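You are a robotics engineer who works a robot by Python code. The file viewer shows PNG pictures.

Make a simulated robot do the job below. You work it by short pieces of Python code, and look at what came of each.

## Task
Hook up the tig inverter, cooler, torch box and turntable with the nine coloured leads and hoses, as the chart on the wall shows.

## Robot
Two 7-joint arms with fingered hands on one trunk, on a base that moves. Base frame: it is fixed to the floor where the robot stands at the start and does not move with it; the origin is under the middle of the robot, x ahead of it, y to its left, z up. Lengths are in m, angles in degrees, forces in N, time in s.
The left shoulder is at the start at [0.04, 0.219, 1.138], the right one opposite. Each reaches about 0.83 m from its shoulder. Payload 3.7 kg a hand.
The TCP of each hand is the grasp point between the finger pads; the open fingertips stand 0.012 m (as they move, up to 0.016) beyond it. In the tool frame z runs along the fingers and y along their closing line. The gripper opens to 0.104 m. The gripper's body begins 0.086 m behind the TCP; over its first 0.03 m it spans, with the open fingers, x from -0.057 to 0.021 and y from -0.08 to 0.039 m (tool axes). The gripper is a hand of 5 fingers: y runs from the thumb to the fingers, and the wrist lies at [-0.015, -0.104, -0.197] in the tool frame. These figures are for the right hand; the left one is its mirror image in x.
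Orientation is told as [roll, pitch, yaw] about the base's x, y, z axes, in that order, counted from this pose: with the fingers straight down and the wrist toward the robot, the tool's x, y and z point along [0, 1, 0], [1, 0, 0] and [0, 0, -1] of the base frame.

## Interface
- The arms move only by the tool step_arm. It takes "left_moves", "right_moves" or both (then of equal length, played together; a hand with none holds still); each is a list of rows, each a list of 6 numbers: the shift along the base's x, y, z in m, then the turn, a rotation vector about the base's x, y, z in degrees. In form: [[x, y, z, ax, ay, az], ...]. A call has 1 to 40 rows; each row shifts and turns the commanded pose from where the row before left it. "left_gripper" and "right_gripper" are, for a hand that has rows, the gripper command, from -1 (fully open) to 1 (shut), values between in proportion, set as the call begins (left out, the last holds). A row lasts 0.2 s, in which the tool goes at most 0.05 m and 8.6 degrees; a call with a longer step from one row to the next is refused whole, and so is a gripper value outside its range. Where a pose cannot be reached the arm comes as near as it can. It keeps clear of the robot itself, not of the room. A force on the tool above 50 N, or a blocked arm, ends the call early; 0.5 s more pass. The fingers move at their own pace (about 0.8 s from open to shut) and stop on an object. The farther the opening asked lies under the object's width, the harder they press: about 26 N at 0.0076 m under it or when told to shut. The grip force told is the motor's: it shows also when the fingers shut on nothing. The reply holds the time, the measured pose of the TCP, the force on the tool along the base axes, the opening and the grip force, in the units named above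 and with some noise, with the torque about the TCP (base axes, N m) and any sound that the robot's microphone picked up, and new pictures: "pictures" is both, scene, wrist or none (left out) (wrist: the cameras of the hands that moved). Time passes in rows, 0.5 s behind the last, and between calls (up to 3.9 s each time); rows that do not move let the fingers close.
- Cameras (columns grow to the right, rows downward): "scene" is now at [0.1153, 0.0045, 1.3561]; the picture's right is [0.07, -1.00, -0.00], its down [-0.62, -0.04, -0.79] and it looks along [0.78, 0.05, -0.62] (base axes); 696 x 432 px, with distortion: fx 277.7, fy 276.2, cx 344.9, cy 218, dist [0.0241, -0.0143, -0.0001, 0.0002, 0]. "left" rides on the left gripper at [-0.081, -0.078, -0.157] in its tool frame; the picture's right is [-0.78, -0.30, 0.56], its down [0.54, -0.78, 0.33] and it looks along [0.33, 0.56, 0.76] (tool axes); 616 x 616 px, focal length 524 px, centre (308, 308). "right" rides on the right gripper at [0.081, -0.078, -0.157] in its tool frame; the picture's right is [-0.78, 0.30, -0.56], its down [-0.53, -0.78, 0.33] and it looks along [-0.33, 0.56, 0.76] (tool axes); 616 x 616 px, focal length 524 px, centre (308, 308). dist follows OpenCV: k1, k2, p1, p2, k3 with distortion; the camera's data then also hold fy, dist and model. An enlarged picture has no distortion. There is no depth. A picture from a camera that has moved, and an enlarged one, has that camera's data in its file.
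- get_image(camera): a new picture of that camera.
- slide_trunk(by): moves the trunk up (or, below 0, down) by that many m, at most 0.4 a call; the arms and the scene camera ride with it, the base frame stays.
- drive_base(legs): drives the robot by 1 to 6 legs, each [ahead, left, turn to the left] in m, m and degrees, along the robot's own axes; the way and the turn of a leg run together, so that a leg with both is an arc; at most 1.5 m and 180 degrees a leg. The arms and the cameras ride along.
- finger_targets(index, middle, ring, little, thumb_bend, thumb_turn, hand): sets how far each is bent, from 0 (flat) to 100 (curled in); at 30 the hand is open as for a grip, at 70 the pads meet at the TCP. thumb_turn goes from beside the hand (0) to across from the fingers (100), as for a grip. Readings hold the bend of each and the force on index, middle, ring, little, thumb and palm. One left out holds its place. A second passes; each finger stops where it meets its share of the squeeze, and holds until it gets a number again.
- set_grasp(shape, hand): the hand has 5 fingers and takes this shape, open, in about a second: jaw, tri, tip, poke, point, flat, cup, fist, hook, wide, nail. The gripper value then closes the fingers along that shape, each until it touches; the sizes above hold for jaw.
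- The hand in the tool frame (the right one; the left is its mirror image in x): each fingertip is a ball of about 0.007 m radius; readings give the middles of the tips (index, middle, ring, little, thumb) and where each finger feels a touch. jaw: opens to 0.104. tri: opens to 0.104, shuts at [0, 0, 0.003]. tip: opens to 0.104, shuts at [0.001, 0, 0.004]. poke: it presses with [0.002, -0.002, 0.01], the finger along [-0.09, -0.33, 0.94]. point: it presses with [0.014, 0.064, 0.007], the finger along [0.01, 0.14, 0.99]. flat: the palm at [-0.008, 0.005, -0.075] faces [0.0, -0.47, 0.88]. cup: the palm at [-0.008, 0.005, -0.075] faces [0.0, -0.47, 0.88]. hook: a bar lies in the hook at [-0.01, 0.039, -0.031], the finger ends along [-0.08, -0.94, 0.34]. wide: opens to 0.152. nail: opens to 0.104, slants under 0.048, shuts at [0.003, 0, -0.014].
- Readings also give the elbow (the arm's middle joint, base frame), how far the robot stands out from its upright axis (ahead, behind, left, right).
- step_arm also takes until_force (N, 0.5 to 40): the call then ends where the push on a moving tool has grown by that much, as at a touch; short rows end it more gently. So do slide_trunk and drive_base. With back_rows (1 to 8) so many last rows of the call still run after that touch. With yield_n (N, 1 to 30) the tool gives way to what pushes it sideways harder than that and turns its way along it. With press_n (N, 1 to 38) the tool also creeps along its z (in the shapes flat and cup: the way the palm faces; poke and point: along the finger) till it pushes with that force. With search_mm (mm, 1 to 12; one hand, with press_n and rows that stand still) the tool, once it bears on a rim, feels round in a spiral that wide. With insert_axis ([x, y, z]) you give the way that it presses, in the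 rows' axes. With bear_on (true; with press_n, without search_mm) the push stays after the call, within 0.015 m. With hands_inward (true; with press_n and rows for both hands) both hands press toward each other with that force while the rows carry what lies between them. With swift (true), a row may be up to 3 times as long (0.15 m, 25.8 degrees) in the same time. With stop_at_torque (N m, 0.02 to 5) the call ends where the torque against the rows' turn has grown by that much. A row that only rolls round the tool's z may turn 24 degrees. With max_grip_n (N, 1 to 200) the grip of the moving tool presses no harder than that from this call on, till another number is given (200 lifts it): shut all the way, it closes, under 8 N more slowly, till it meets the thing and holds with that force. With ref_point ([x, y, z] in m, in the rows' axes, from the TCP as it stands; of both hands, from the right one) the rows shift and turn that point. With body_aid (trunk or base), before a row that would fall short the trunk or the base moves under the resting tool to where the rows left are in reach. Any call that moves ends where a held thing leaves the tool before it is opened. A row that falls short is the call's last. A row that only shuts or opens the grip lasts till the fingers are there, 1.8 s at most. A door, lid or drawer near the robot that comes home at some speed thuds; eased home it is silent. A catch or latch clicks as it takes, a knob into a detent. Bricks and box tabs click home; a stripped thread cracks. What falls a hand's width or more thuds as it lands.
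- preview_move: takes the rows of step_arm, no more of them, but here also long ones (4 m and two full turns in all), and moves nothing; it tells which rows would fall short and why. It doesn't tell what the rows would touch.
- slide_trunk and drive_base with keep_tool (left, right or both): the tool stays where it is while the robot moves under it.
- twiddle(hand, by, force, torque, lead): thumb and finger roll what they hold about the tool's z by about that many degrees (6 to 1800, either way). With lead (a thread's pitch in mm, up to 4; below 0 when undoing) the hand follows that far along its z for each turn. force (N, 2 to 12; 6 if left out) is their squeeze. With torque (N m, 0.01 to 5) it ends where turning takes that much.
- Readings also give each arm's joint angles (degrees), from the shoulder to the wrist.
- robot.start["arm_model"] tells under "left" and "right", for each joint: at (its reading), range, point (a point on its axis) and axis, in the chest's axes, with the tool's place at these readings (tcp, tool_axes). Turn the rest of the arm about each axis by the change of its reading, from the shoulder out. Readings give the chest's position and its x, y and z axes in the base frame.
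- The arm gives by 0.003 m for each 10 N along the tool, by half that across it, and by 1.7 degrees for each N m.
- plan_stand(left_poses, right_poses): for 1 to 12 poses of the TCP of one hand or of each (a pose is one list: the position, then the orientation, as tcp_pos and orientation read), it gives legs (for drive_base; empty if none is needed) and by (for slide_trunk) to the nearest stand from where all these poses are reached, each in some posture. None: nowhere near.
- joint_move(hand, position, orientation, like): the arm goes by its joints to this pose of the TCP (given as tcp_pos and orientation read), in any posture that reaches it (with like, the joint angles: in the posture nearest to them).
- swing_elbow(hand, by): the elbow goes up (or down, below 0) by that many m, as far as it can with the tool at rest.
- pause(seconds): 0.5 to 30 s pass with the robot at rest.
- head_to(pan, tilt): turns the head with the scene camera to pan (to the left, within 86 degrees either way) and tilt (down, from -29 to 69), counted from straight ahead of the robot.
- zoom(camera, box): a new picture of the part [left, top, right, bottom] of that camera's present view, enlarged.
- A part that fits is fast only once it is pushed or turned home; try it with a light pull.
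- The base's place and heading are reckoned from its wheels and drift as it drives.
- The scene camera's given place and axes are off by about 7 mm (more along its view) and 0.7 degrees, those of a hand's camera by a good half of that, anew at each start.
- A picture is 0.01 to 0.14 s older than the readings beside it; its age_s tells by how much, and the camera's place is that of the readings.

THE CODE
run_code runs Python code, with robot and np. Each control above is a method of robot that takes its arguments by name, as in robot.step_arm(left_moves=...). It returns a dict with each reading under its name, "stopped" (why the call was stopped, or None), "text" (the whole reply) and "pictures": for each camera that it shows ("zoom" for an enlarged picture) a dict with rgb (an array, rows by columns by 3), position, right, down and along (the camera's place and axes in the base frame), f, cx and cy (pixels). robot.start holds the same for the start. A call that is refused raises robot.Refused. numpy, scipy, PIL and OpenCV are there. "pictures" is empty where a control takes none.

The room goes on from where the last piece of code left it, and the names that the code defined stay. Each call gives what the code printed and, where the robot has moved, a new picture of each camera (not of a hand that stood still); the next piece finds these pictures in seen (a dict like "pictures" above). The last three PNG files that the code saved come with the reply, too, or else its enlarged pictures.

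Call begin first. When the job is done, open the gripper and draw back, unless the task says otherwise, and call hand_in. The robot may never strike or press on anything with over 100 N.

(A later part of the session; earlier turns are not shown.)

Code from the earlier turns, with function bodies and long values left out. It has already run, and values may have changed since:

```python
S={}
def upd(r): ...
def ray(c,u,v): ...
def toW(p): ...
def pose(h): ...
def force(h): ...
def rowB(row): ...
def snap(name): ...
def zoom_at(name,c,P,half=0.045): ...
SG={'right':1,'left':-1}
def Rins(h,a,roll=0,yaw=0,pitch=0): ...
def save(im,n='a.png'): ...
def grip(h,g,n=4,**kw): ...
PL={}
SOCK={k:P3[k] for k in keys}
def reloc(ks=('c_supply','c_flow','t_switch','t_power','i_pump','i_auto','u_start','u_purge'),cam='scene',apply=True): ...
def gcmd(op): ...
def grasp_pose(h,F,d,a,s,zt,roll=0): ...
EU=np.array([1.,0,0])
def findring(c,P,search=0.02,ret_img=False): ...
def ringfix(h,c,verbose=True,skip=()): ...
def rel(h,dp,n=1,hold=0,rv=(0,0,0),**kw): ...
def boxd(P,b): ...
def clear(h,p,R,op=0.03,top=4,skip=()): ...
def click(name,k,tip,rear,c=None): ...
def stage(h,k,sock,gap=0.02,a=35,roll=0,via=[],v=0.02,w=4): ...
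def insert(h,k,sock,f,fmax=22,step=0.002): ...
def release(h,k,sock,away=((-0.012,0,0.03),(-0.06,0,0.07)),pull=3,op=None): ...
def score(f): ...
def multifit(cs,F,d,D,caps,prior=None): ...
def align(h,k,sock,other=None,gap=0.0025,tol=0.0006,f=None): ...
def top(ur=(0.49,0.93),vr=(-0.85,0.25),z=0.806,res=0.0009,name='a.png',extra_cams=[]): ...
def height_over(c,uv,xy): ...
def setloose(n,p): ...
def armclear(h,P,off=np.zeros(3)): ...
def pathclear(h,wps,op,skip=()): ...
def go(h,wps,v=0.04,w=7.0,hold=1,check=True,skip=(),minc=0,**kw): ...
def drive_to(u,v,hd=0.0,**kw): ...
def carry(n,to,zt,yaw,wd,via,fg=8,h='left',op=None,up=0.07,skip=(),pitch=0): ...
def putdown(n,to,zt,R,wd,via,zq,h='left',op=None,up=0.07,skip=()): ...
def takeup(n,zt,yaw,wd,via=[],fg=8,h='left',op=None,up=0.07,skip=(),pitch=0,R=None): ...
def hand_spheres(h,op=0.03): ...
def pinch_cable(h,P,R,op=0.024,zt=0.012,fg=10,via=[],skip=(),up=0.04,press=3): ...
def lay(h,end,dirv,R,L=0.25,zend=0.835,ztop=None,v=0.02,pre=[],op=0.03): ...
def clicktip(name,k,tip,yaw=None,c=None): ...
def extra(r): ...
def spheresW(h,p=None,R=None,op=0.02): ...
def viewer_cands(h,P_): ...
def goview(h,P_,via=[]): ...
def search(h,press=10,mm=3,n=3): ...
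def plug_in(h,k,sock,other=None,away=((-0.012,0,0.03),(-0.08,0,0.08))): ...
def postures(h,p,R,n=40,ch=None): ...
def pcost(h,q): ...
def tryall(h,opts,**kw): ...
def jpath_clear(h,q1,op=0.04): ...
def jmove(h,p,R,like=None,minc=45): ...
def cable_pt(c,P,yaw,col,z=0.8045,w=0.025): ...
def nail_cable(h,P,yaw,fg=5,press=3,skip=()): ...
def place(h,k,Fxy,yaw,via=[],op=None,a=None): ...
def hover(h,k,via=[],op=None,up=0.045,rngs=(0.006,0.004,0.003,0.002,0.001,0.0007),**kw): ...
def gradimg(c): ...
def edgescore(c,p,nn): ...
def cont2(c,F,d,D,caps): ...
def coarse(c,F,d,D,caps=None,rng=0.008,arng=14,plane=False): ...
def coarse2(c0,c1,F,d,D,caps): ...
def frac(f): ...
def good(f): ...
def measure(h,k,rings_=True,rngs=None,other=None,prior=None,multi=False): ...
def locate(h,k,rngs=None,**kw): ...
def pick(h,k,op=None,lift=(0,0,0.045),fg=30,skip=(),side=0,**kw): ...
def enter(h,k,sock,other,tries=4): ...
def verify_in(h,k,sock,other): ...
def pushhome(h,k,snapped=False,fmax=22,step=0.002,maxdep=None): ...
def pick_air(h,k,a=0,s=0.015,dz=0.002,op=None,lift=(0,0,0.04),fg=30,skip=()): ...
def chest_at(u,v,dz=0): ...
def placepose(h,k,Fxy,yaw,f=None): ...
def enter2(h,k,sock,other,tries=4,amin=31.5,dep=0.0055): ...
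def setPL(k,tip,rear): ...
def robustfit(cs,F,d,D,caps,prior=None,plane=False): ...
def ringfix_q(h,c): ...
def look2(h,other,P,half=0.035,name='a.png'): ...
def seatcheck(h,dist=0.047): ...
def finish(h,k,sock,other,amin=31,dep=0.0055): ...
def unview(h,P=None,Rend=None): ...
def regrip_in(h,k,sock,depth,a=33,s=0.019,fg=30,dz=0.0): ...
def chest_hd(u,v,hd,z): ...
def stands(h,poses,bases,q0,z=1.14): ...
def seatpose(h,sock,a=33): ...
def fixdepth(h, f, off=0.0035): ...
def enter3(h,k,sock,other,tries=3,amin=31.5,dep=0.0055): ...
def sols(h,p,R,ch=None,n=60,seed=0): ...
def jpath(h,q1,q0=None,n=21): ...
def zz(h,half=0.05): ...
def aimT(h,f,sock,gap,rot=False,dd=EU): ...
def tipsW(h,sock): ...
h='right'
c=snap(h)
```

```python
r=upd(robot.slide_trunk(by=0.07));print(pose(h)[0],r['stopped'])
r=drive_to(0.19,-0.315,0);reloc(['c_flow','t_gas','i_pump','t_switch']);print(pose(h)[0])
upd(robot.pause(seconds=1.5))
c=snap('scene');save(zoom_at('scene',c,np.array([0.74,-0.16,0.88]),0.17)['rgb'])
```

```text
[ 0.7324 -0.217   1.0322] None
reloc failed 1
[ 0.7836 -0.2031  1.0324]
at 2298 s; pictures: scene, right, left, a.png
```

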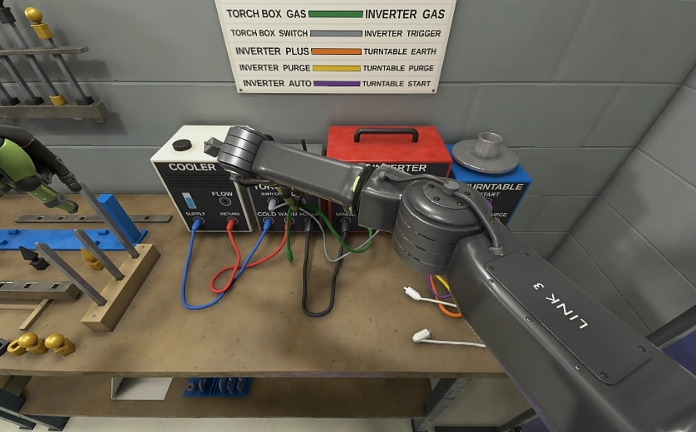

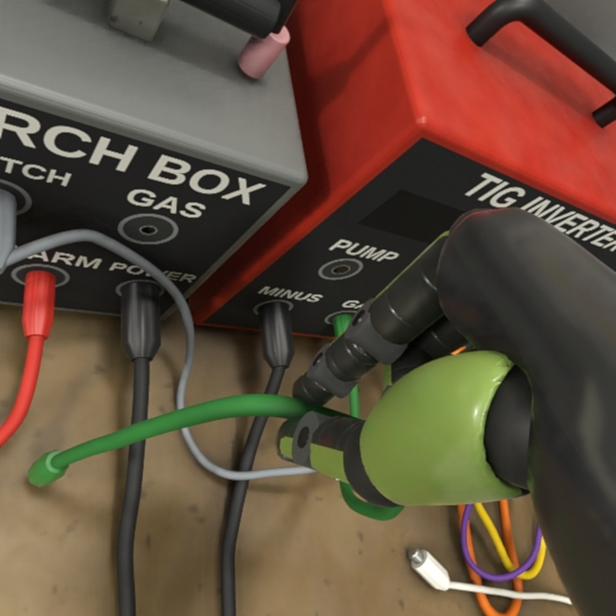

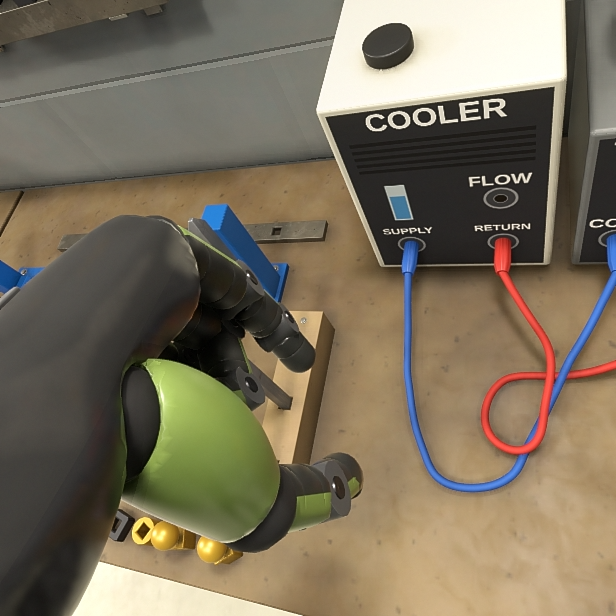

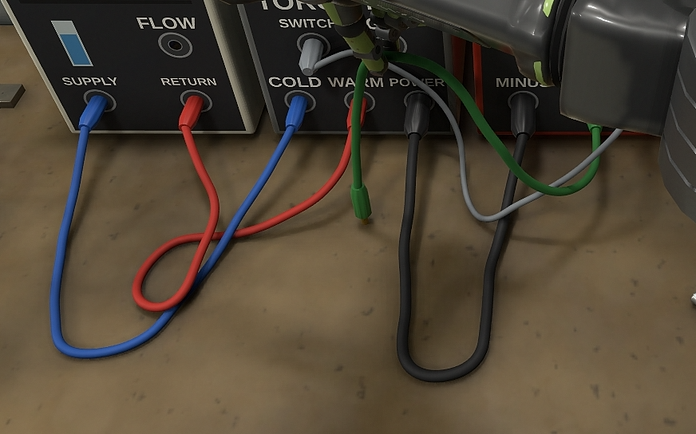

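```python
def tri2(c1,uv1,c2,uv2):
    o1,d1=ray(c1,*uv1);o2,d2=ray(c2,*uv2);t=np.linalg.lstsq(np.c_[d1,-d2],o2-o1,rcond=None)[0];A,B=o1+t[0]*d1,o2+t[1]*d2;return (A+B)/2,np.linalg.norm(A-B)
cs_=snap('scene');c=snap('right')
print(tri2(cs_,(290,256),c,(43,470)),tri2(cs_,(289.5,251),c,(57,461)),pose(h)[0],S[h+'_joint angles'])
```

```text
(array([ 0.7977, -0.157 ,  0.829 ]), np.float64(0.001201186198217152)) (array([ 0.7986, -0.1591,  0.8503]), np.float64(0.0007871937283850511)) [ 0.7835 -0.2034  1.0327] [89.1, -18.8, -87.1, 45.2, -133.8, 92.4, -89.9]
at 2298 s; pictures: none, as the robot has not moved
```

```python
go(h,[(np.array([0.765,-0.18,1.033]),Rins(h,5,-4*SG[h],68))],v=0.008,w=3,hold=5)
go(h,[(np.array([0.745,-0.175,1.018]),Rins(h,5,-4*SG[h],68)),(np.array([0.685,-0.18,0.982]),Rins(h,5,-4*SG[h],68))],v=0.008,w=3,hold=3)
c=snap('scene');save(zoom_at('scene',c,np.array([0.72,-0.18,0.86]),0.17)['rgb'])
```

```text
at 2304 s; pictures: scene, right, a.png
```

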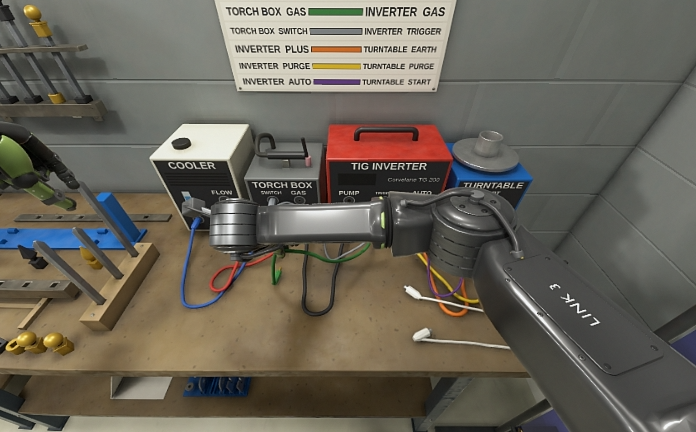

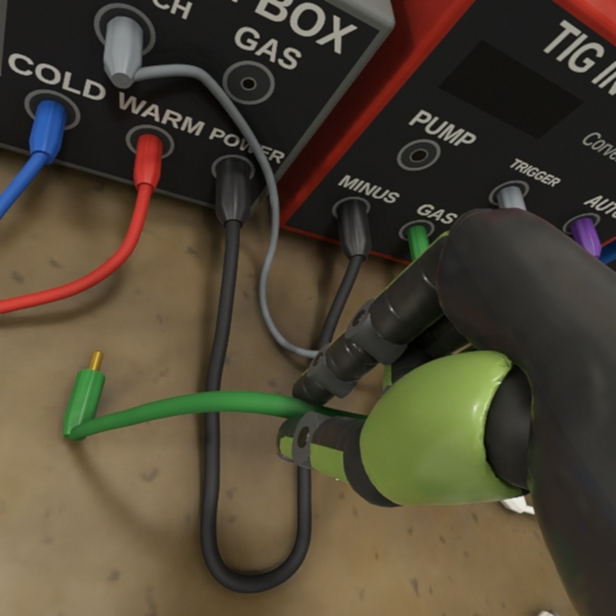

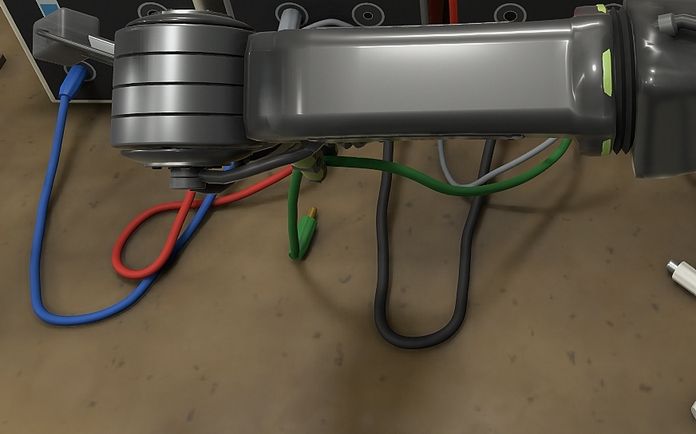

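```python
go(h,[(np.array([0.66,-0.232,0.93]),Rins(h,3,-4*SG[h],82)),(np.array([0.643,-0.272,0.865]),Rins(h,0,-4*SG[h],97))],v=0.008,w=3,hold=3)
print(force(h).round(1))
c=snap('scene');save(zoom_at('scene',c,np.array([0.72,-0.22,0.82]),0.17)['rgb'])
```

```text
[-0.2  0.2 -0.9]
at 2309 s; pictures: scene, right, a.png
```

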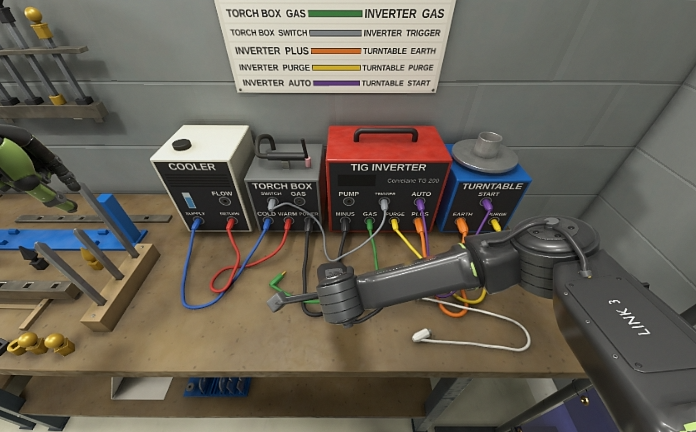

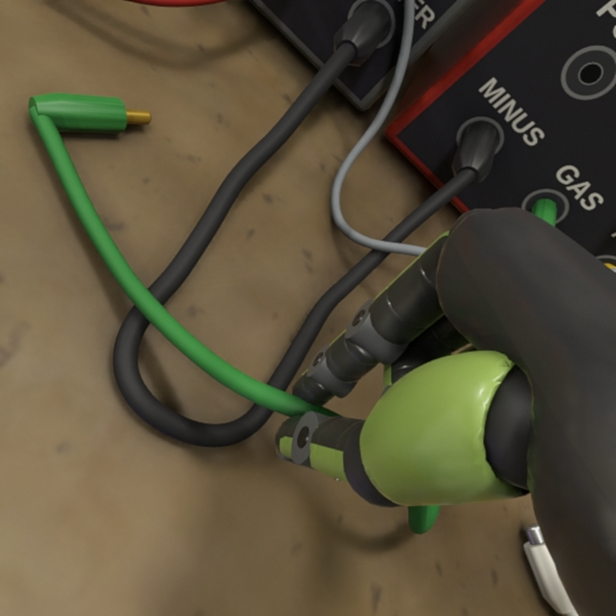

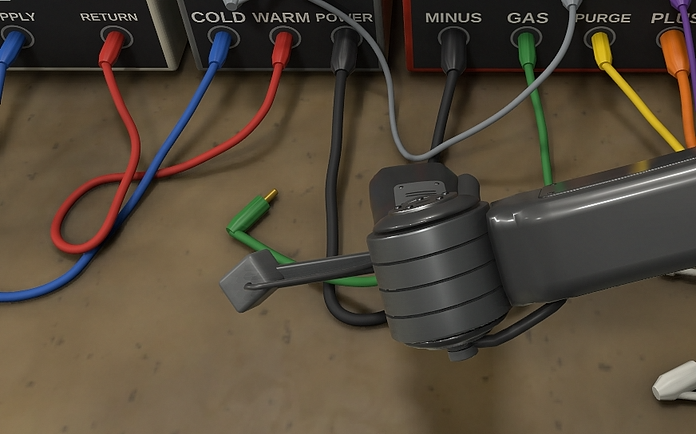

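```python
go(h,[(np.array([0.625,-0.283,0.845]),Rins(h,0,-4*SG[h],88)),(np.array([0.618,-0.288,0.828]),Rins(h,0,-4*SG[h],86))],v=0.005,w=3,hold=2,until_force=3)
print(force(h).round(1),pose(h)[0])
grip(h,gcmd(0.022),4)
go(h,[(pose(h)[0]+[0,0,0.06],None),(np.array([0.66,-0.47,1.06]),Rins(h,10,0,70))],v=0.025)
reloc(['c_flow','t_gas','i_pump'])
top(ur=(0.48,0.93),vr=(-0.55,0.1),name='a.png',res=0.0006)
```

```text
[-0.2  0.4  0.3] [ 0.6191 -0.2857  0.828 ]
reloc 3 shift mm [1.  0.2] deg 0.0 res mm [0.06 0.08 0.08] base [ 0.193 -0.314 -0.009]
at 2317 s; pictures: scene, right, a.png
```

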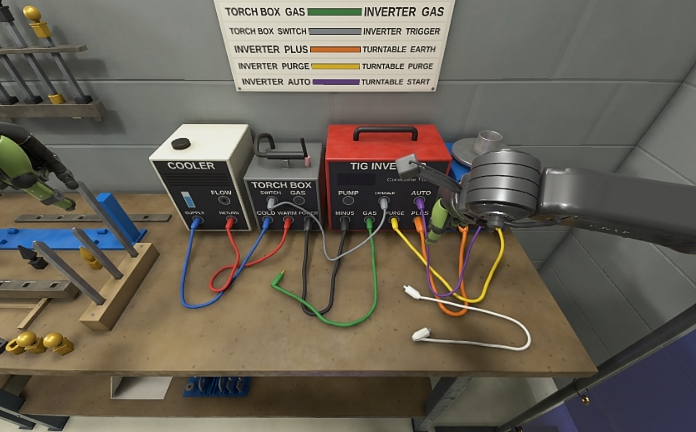

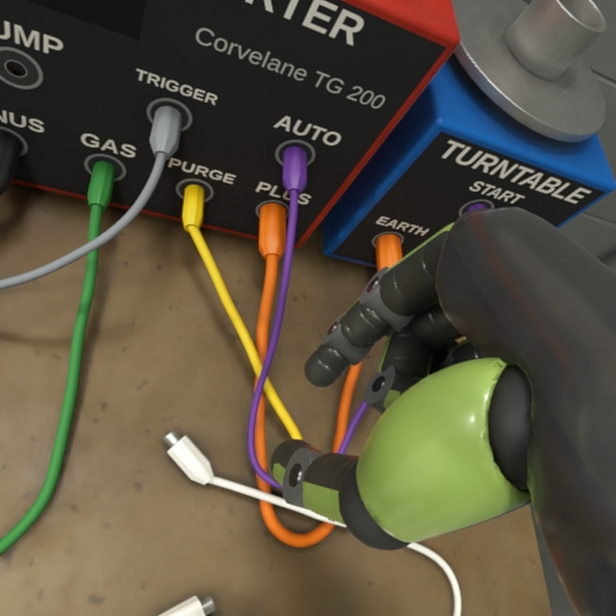

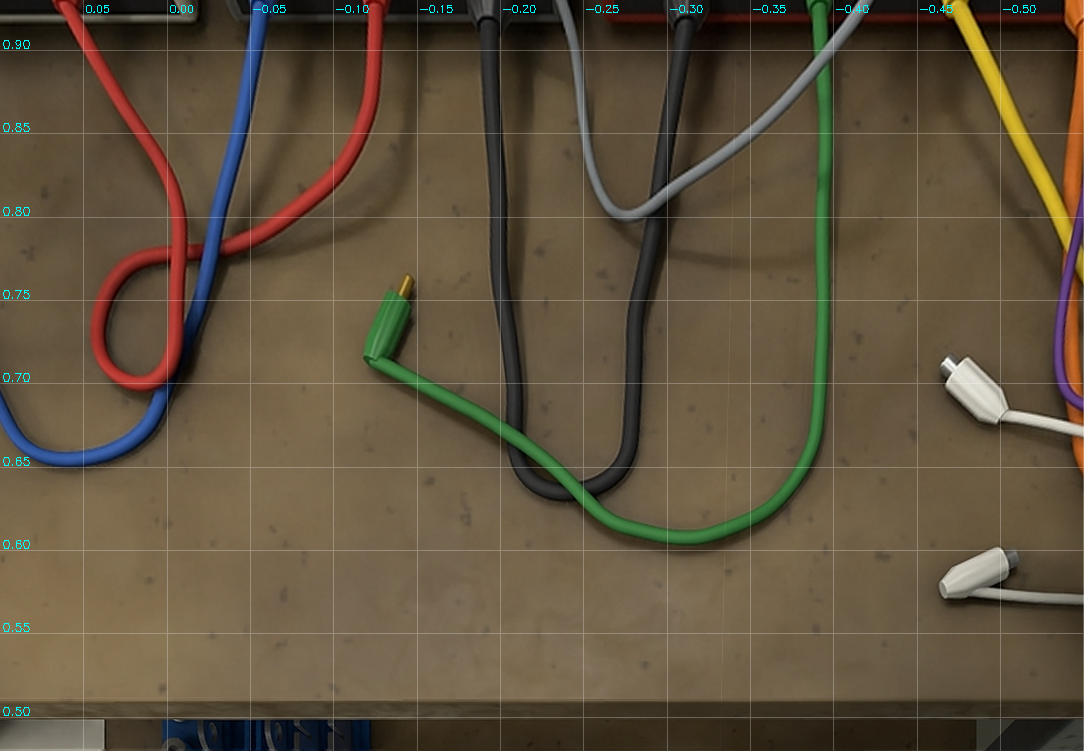

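```python
h='left';k='green2';setPL(k,(0.764,-0.145),(0.713,-0.122))
go('left',[(np.array([0.66,-0.04,1.12]),Rins('left',25,0,-45))])
r=upd(robot.slide_trunk(by=-0.07))
p,R=grasp_pose(h,*PL[k],37,0.019,0.0125)
stands(h,[(p,R),(SOCK['t_gas']-0.018*EU,Rins(h,36))],[(0.193,-0.314),(0.17,-0.33),(0.218,-0.34)],S[h+'_joint angles'])
```

```text
green2 [ 0.7492 -0.1383  0.8085] -24.3
(0.193, -0.314) [77, 38, -109, 108, 22, -86, 166] e0.000 m6 (109, 'link3', 'table') | [87, 5, -96, 50, 43, -91, 151] e0.000 m21 (95, 'link3', 'inv')
(0.17, -0.33) [77, 39, -108, 104, 22, -81, 163] e0.000 m9 (109, 'link3', 'table') | [87, 2, -97, 40, 43, -86, 146] e0.000 m25 (95, 'link3', 'inv')
(0.218, -0.34) [76, 44, -110, 114, 19, -86, 167] e0.000 m5 (109, 'link3', 'table') | [87, 13, -97, 64, 43, -95, 155] e0.000 m17 (95, 'link3', 'inv')
at 2320 s; pictures: scene, right, left
```

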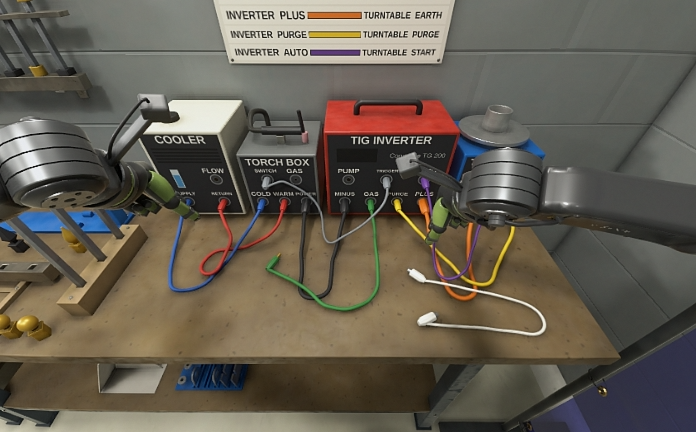

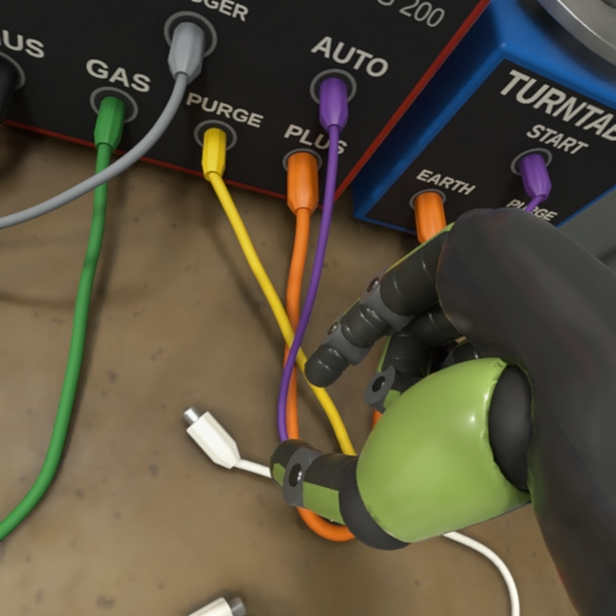

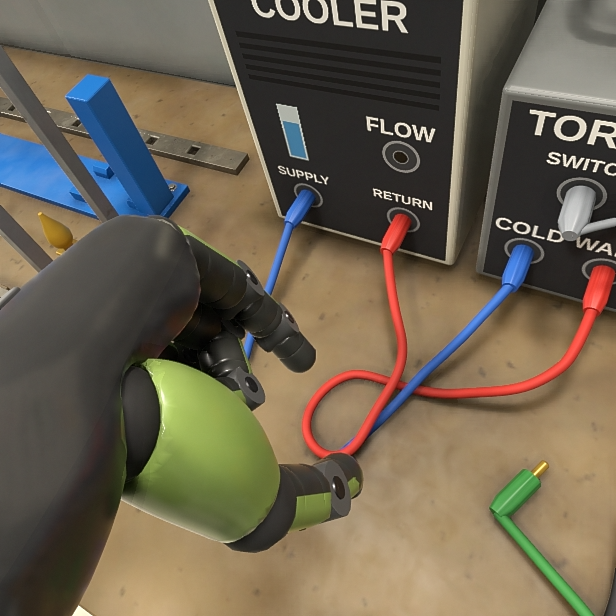

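```python
f=hover(h,k,a=37)
f=pick(h,k,a=37,s=0.020,zt=0.0125)
print(S[h+'_fingertips'][0],S[h+'_fingertips'][4])
```

```text
clear []
locate green2 [ 0.7457 -0.1395  0.8094] yaw -23.2 pitch -0.7 moved [-3.5 -1.1  0.9] [(191, 191, -0.23)] 
at [ 0.8  0.3 -0.5] [ 0.3 -0.   1.3] [0.0, 0.0, 0.0, 0.0, 0.5, 0.1]
shut 0.0105 [10.8, 0.1, 0.0, 0.0, 11.3, 0.0] [-1.  -0.2  0.6] []
lifted 0.0106 [10.6, 0.0, 0.0, 0.1, 10.6, 0.0]
  tip [ 0.7599 -0.1535  0.8557] yaw -28.2 pitch 0.4 | toolF [-16.2  -6.4  13.1] a 36.5 dy -0.09 [(121, 122, -0.28)] 
[-0.002, 0.0101, 0.0041] [-0.0025, -0.016, 0.0032]
at 2332 s; pictures: scene, left, 3508_zoom.png, 3519_zoom.png
```

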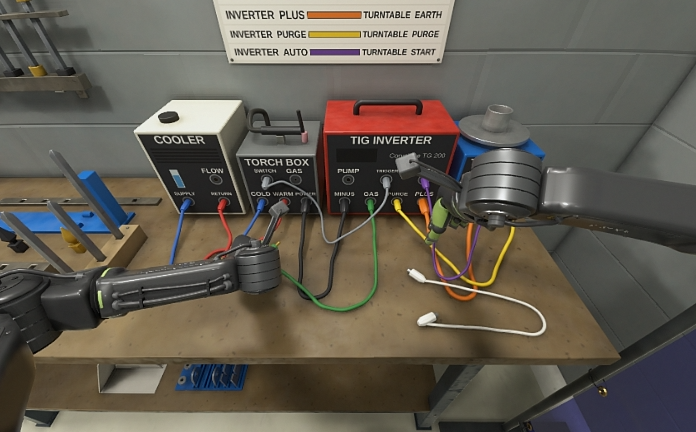

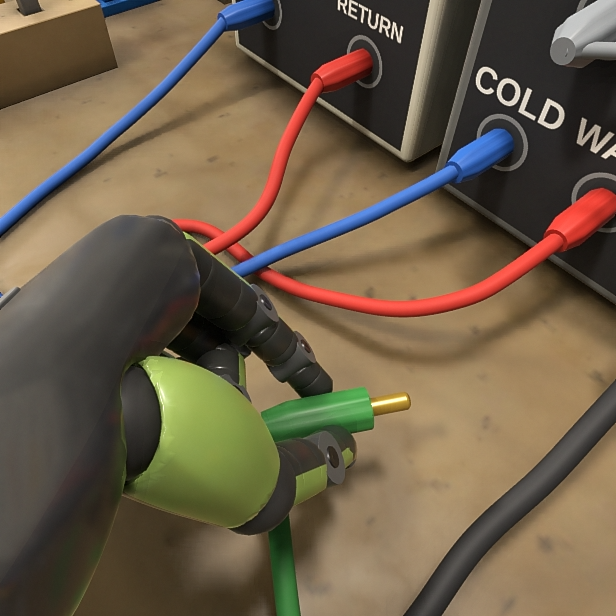

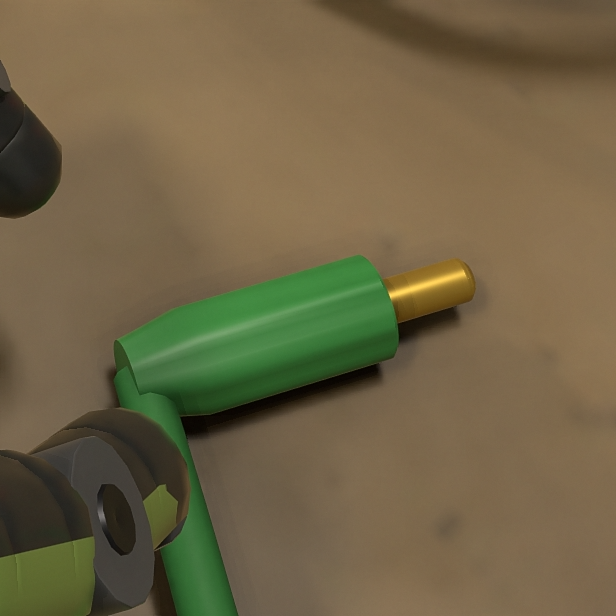

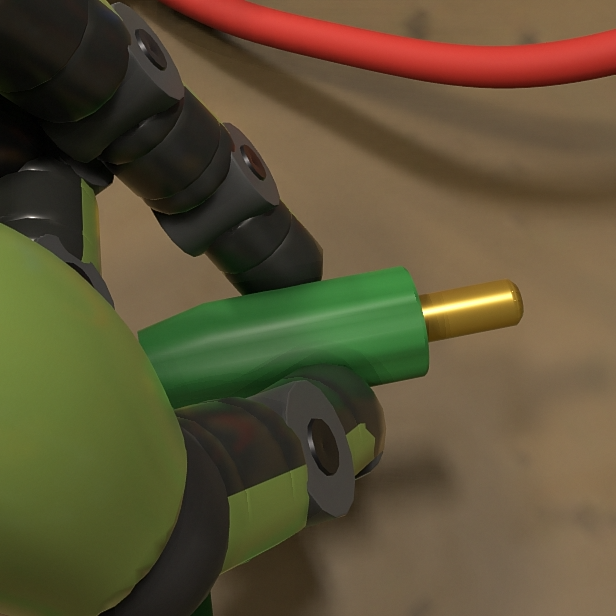

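```python
r=grip(h,1,6,max_grip_n=26);print(S[h+'_opening'],S[h+'_finger forces'],S[h+'_fingertips'][0],S[h+'_fingertips'][4])
f=measure(h,k,rings_=False);fixdepth(h,f)
go(h,[(np.array([0.76,-0.16,0.93]),None)],v=0.02)
r=drive_to(0.216,-0.335,0);reloc(['c_flow','t_gas','i_pump'])
sock='t_gas'
stage(h,k,sock,gap=0.035,a=37);print(seatcheck(h,0.055))
goview('right',SOCK[sock]-0.03*EU)
f=measure(h,k,other='right');save(np.hstack(f['ims']));print(S[h+'_finger forces'])
```

```text
0.0106 [10.6, 0.0, 0.0, 0.0, 10.6, 0.0] [-0.002, 0.0101, 0.0041] [-0.0025, -0.016, 0.0032]
  tip [ 0.7599 -0.1535  0.8557] yaw -28.2 pitch 0.4 | toolF [-16.1  -6.4  13.1] a 36.5 dy -0.09 [(121, 122, -0.28)] 
depth shift mm 2.1 [-15.4  -5.6  14.9]
reloc 2 shift mm [ 0.1 -0.3] deg -0.02 res mm [0.06 0.04] base [ 0.211 -0.336 -0.233]
clear at seat [(7, 'thumb', 'torch'), (10, 'idx', 'torch'), (20, 'idx1', 'torch'), (21, 'th2', 'torch')]
[] [76.8, 16.8, -80.3, 78.8, 28.5, -112.6, 156.8] 0.0122
seat: every row is in reach [  79.   10.  -81.   59.   28. -102.  150.] 13
True
viewer [ 0.8119 -0.4723  1.011 ] [-25. -39.  84.] [110.3, 44.6, -133.8, 83.9, -141.9, -36.1, -140.0]
  tip [ 0.8763 -0.181   0.9371] yaw 1.5 pitch 2.7 | toolF [-15.6  -4.8  14.1] a 34.1 dy -0.06 [(128, 128, -0.19), (119, 128, -0.01)] 
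[10.0, 0.0, 0.0, 0.1, 10.0, 0.0]
at 2345 s; pictures: scene, right, left, a.png
```

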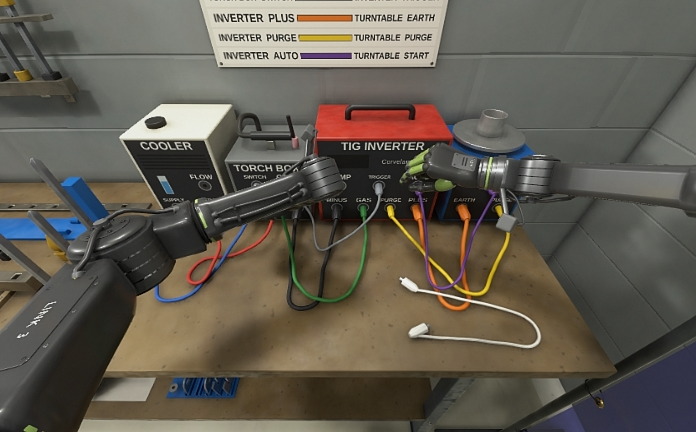

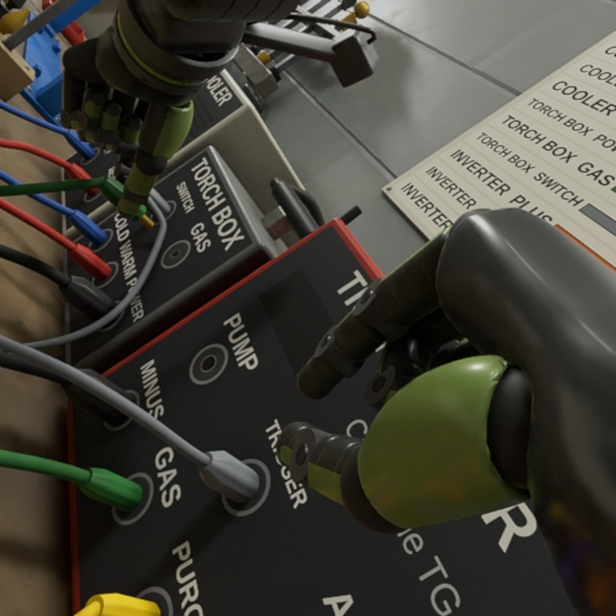

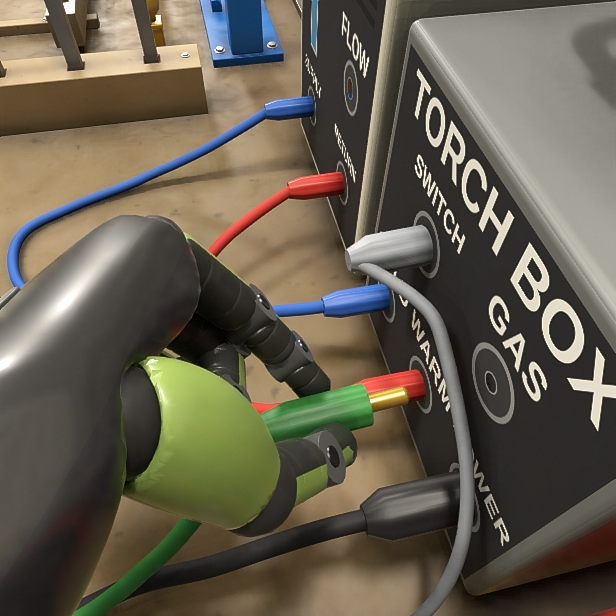

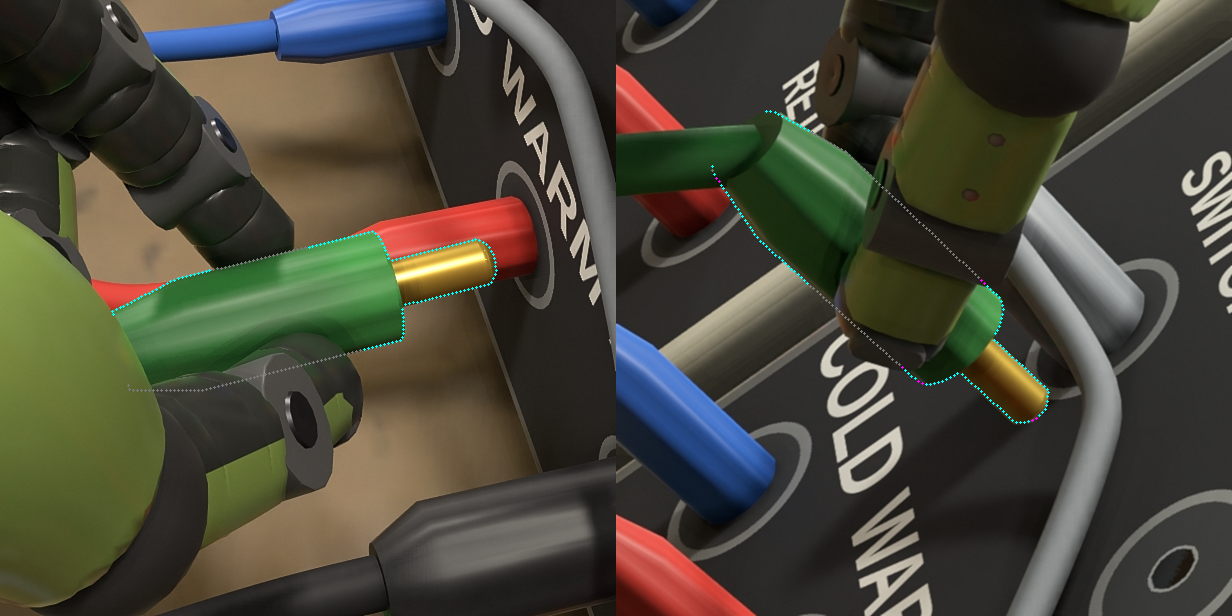

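```python
aimT(h,f,sock,0.015,rot=True)
f=measure(h,k,other='right');print(((f['tip']-SOCK[sock])*1000).round(1),force(h).round(1),S[h+'_finger forces'],S[h+'_opening'])
ang=np.degrees(np.arccos(f['d'][0]));aimT(h,f,sock,0.005,rot=ang>2)
for i in range(3):
    f=measure(h,k,other='right');e=f['tip']-SOCK[sock];print((e*1000).round(1),force(h).round(1),S[h+'_finger forces'],S[h+'_opening'])
    if np.hypot(e[1],e[2])<0.0006 and e[0]>-0.0052:break
    aimT(h,f,sock,0.004)
save(np.hstack(f['ims']))
```

```text
tip [ 0.8944 -0.1827  0.9338] yaw -1.2 pitch -0.3 | toolF [-16.1  -2.   15.1] a 34.5 dy -0.08 [(122, 125, -0.23), (113, 121, 0.02)] 
[-16.4  -0.6  -1.6] [ 0.6 -0.1  0.4] [10.2, 0.1, 0.0, 0.2, 10.4, 0.0] 0.0122
  tip [ 0.9064 -0.1825  0.9352] yaw -1.3 pitch -0.2 | toolF [-14.8  -3.8  14.3] a 34.4 dy -0.08 [(123, 125, -0.21), (107, 118, 0.09)] 
[-4.4 -0.4 -0.2] [-0.2  0.3  0. ] [10.2, 0.0, 0.0, 0.0, 10.3, 0.0] 0.0122
at 2350 s; pictures: scene, left, a.png
```

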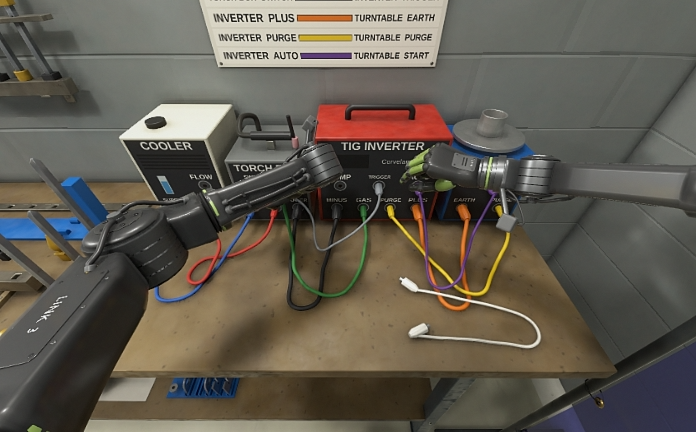

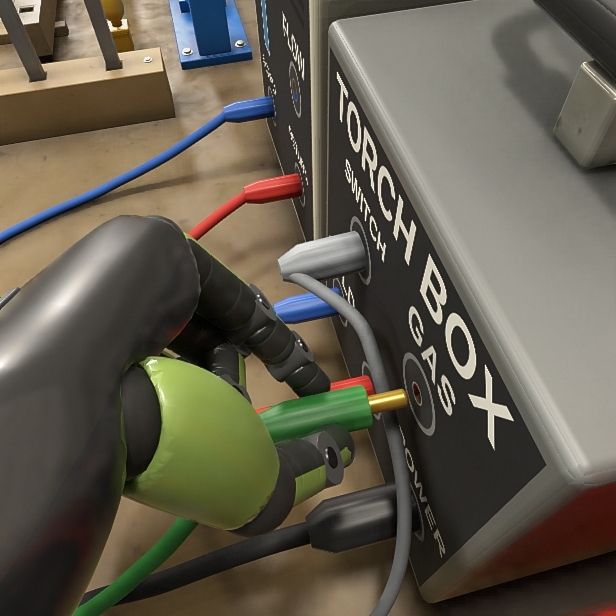

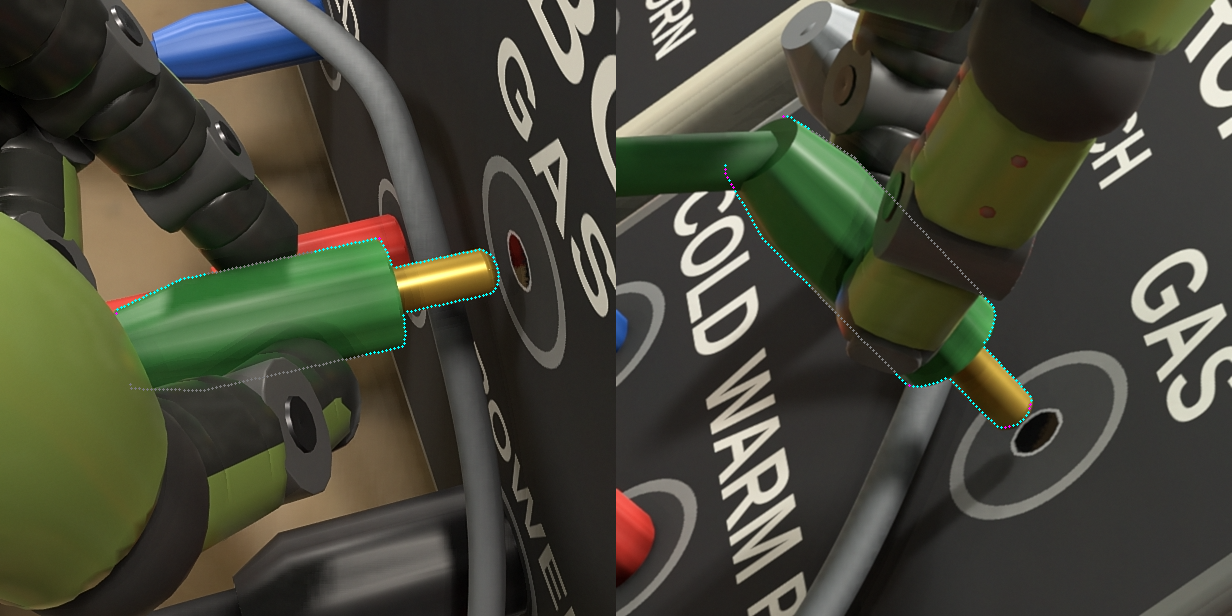

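```python
p0=pose(h)[0]
r=upd(robot.step_arm(left_moves=[rowB([0,0.0003,0.0001,0,0,0])]+[rowB([0.0018,0,0,0,0,0])]*6+[[0]*6]*2,until_force=4));print(((pose(h)[0]-p0)*1000).round(1),force(h).round(1),r['stopped'],S[h+'_finger forces'])
ok,f=verify_in(h,k,sock,'right');print(ok)
```

```text
[9.5 1.9 0.1] [-2.2 -0.2 -0.4] None [10.4, 0.1, 0.0, 0.0, 10.6, 0.0]
  tip [ 0.9155 -0.1817  0.9355] yaw -2.4 pitch 0.4 | toolF [-15.3  -5.7  14.5] a 33.8 dy -0.10 [(104, 116, -0.15), (95, 102, 0.11)] 
in-hole check mm [4.7 0.4 0. ]
True
at 2352 s; pictures: scene, left, b.png
```

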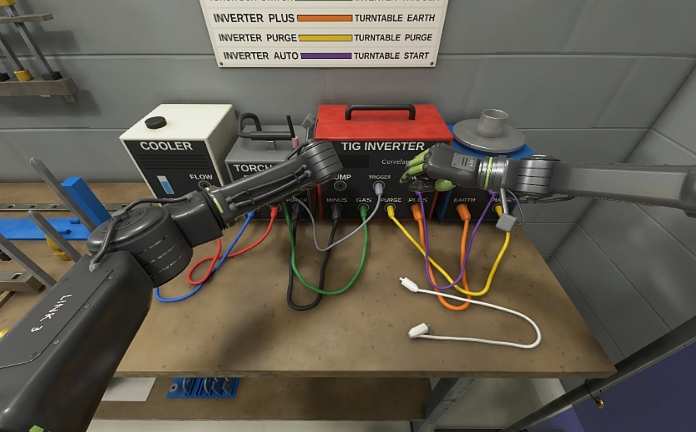

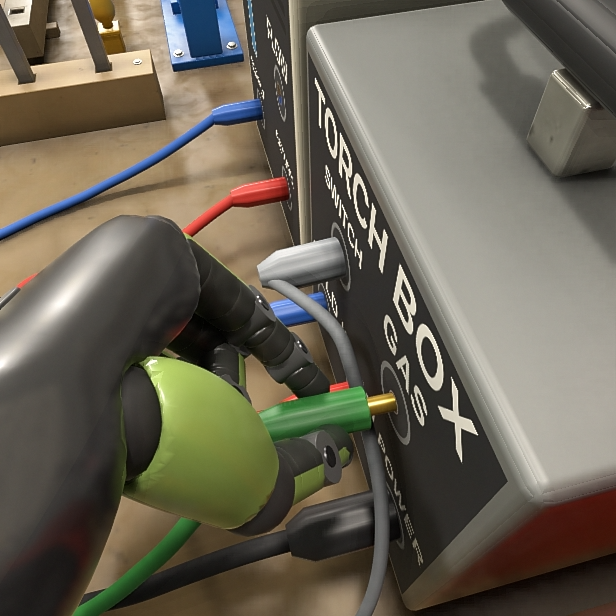

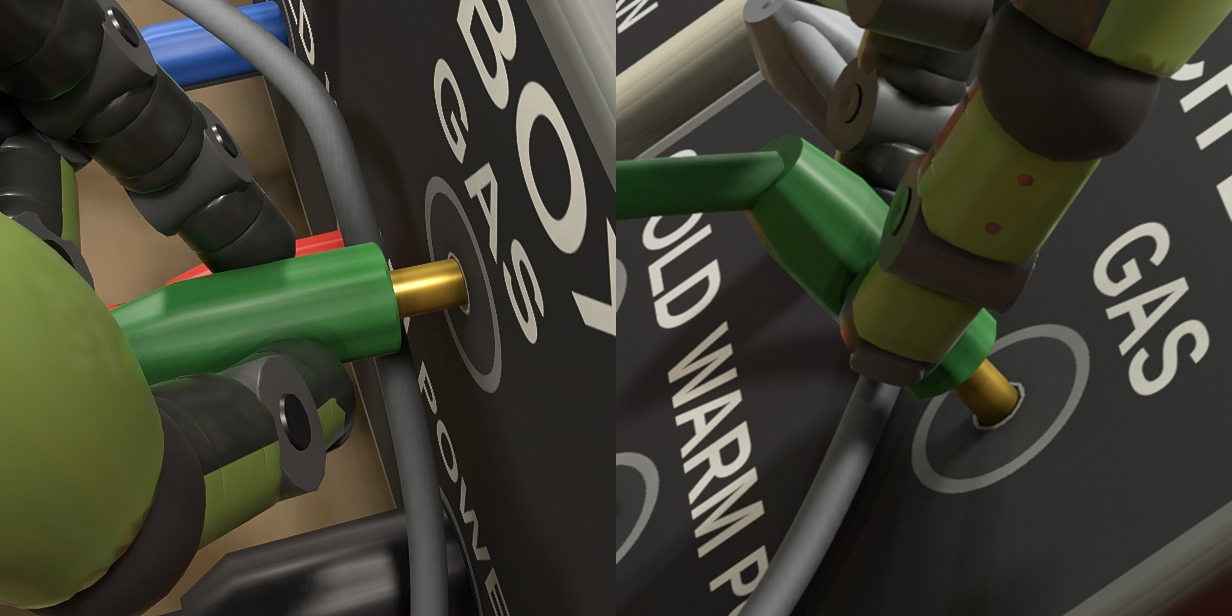

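```python
r=rel(h,[0.001,-0.0008,0],3,2,rv=(0,0,4));print(force(h).round(1),tipsW(h,sock),S[h+'_joint angles'])
sn=pushhome(h,k,maxdep=0.015);print(tipsW(h,sock))
look2(h,'right',SOCK[sock]-0.015*EU,name='a.png')
```

```text
[-2.7 -1.8 -0.5] [array([-29.7,  12.5,   1.2]), array([-28.2, -12.5,   1.1])] [78.7, 9.6, -79.0, 60.3, 28.6, -106.5, 150.3]
1.3:-6,-2,1 3.3:-2,-1,-0 5.0:-4,1,-0 6.8:-7,-0,0 6.4:-9,-1,1 10.5:-9,-1,0['heard: snap'] 11.0:-10,-2,-0 11.6:-14,-1,-1
snapped True 0.0093 [25.2, 0.0, 0.0, 0.0, 26.5, 0.1]
[array([-17.1,  11.3,   1.5]), array([-15.8, -13.3,   3.2])]
at 2359 s; pictures: scene, left, a.png
```

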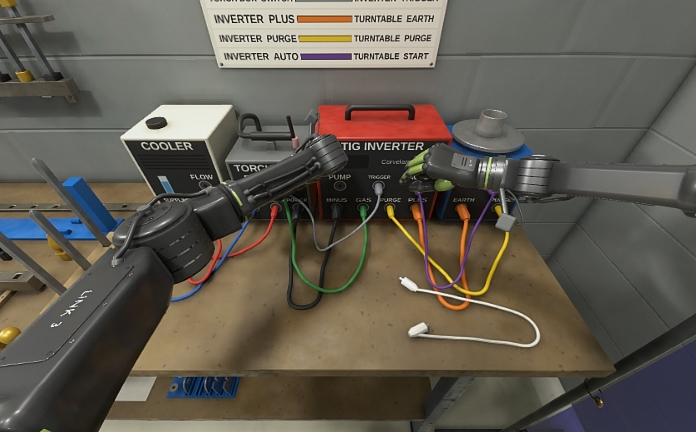

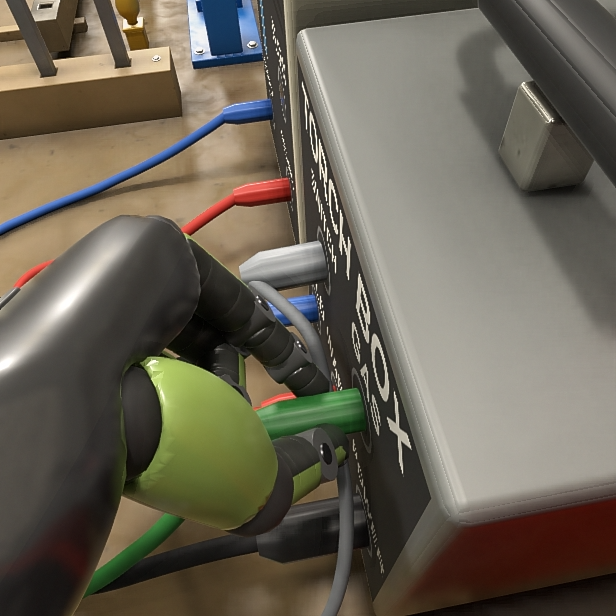

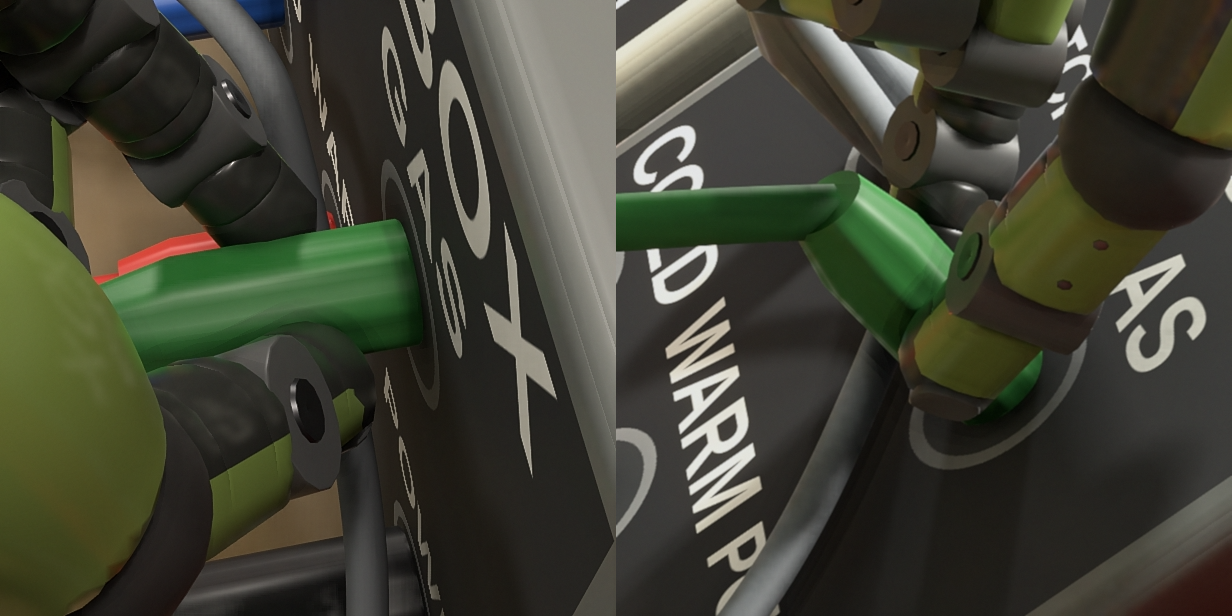

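```python
release(h,k,sock,away=((-0.012,0,0.03),(-0.05,0.01,0.07)))
go('left',[(np.array([0.78,-0.10,1.06]),Rins('left',28,0,-25)),(np.array([0.66,-0.0,1.10]),Rins('left',15,0,-55))])
print(S['left_joint angles'])
unview('right',[0.70,-0.56,1.10],Rins('right',10,0,70));upd(robot.swing_elbow(hand='right',by=-0.1));print(toW(S['right_elbow']))
top(ur=(0.48,0.93),vr=(-0.85,0.2),name='a.png',res=0.0009)
```

```text
pull -0.3:-5.2 -0.7:-2.4 -1.0:0.7 -2.2:3.6
released [ 0.2  0.3 -0.4] []
[100.8, 76.2, -72.0, 120.8, 72.5, -92.7, 80.6]
direct: right hand would fall short: row 4, 5, 6, 7, 8, 9, 10 (row 4: joint 3, 5 at its end (1 is at the shoulder); short by 0.0
Traceback (most recent call last):
  File "code272", line 4, in <module>
    unview('right',[0.70,-0.56,1.10],Rins('right',10,0,70));upd(robot.swing_elbow(hand='right',by=-0.1));print(toW(S['right_elbow']))
    ~~~~~~^^^^^^^^^^^^^^^^^^^^^^^^^^^^^^^^^^^^^^^^^^^^^^^^^
  File "code167", line 8, in unview
    go(h,[((pose(h)[0]+P)/2,ori2R([0,-10,0])),(P,Rend)])
    ~~^^^^^^^^^^^^^^^^^^^^^^^^^^^^^^^^^^^^^^^^^^^^^^^^^^
  File "code62", line 36, in go
    if not t.startswith('every row'): raise RuntimeError(t.split('\n')[0])
                                      ^^^^^^^^^^^^^^^^^^^^^^^^^^^^^^^^^^^^
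RuntimeError: right hand would fall short: row 4, 5, 6, 7, 8 (row 4: joint 3, 5 at its end (1 is at the shoulder); short by 0.003 m and 5.0 degrees; another posture of the arm reaches the last pose; with body_aid the robot looks for a place from which the rows are in reach)
at 2375 s; pictures: scene, right, left
```

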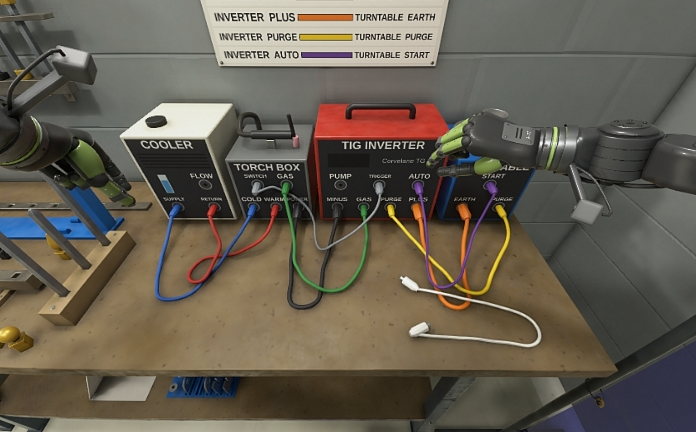

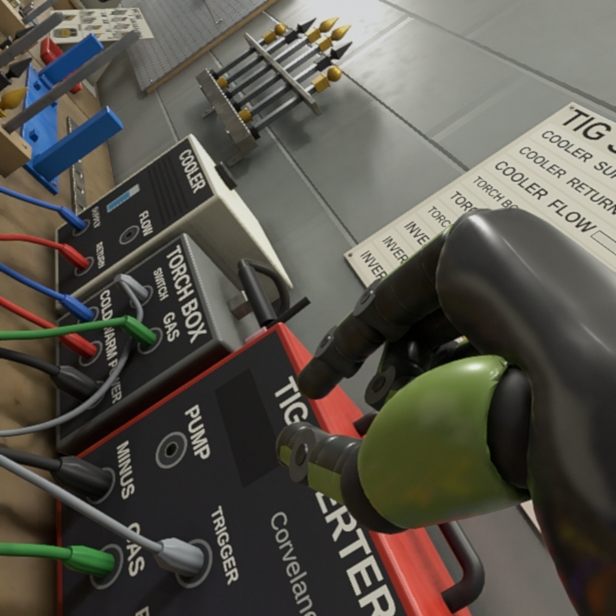

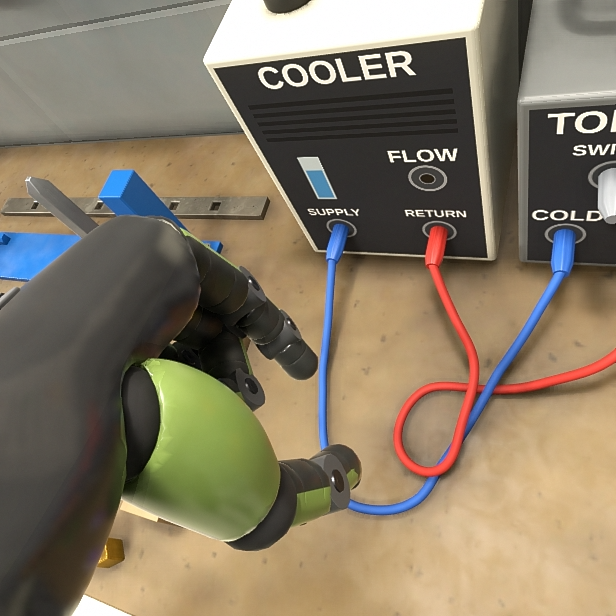

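```python
print(S['right_joint angles'],pose('right')[0])
p,R=pose('right')
tryall('right',[[(np.array([0.76,-0.36,1.09]),R),(np.array([0.70,-0.47,1.09]),Rins('right',10,0,70))],
 [(np.array([0.76,-0.33,1.07]),R),(np.array([0.72,-0.36,1.08]),Rins('right',10,0,100)),(np.array([0.70,-0.47,1.09]),Rins('right',10,0,70))]])
print(S['right_joint angles'],toW(S['right_elbow']))
if toW(S['right_elbow'])[2]>1.22: upd(robot.swing_elbow(hand='right',by=-0.1));print(toW(S['right_elbow']))
top(ur=(0.48,0.93),vr=(-0.85,0.2),name='a.png',res=0.0009)
```

```text
[129.1, 60.3, -134.2, 103.9, -164.0, -28.7, -115.9] [ 0.7305 -0.4919  1.1008]
[122.0, 40.4, -101.5, 113.5, -101.8, 82.0, -83.8] [ 0.469  -0.7524  1.2741]
[ 0.5059 -0.7431  1.1762]
at 2381 s; pictures: scene, right, a.png
```

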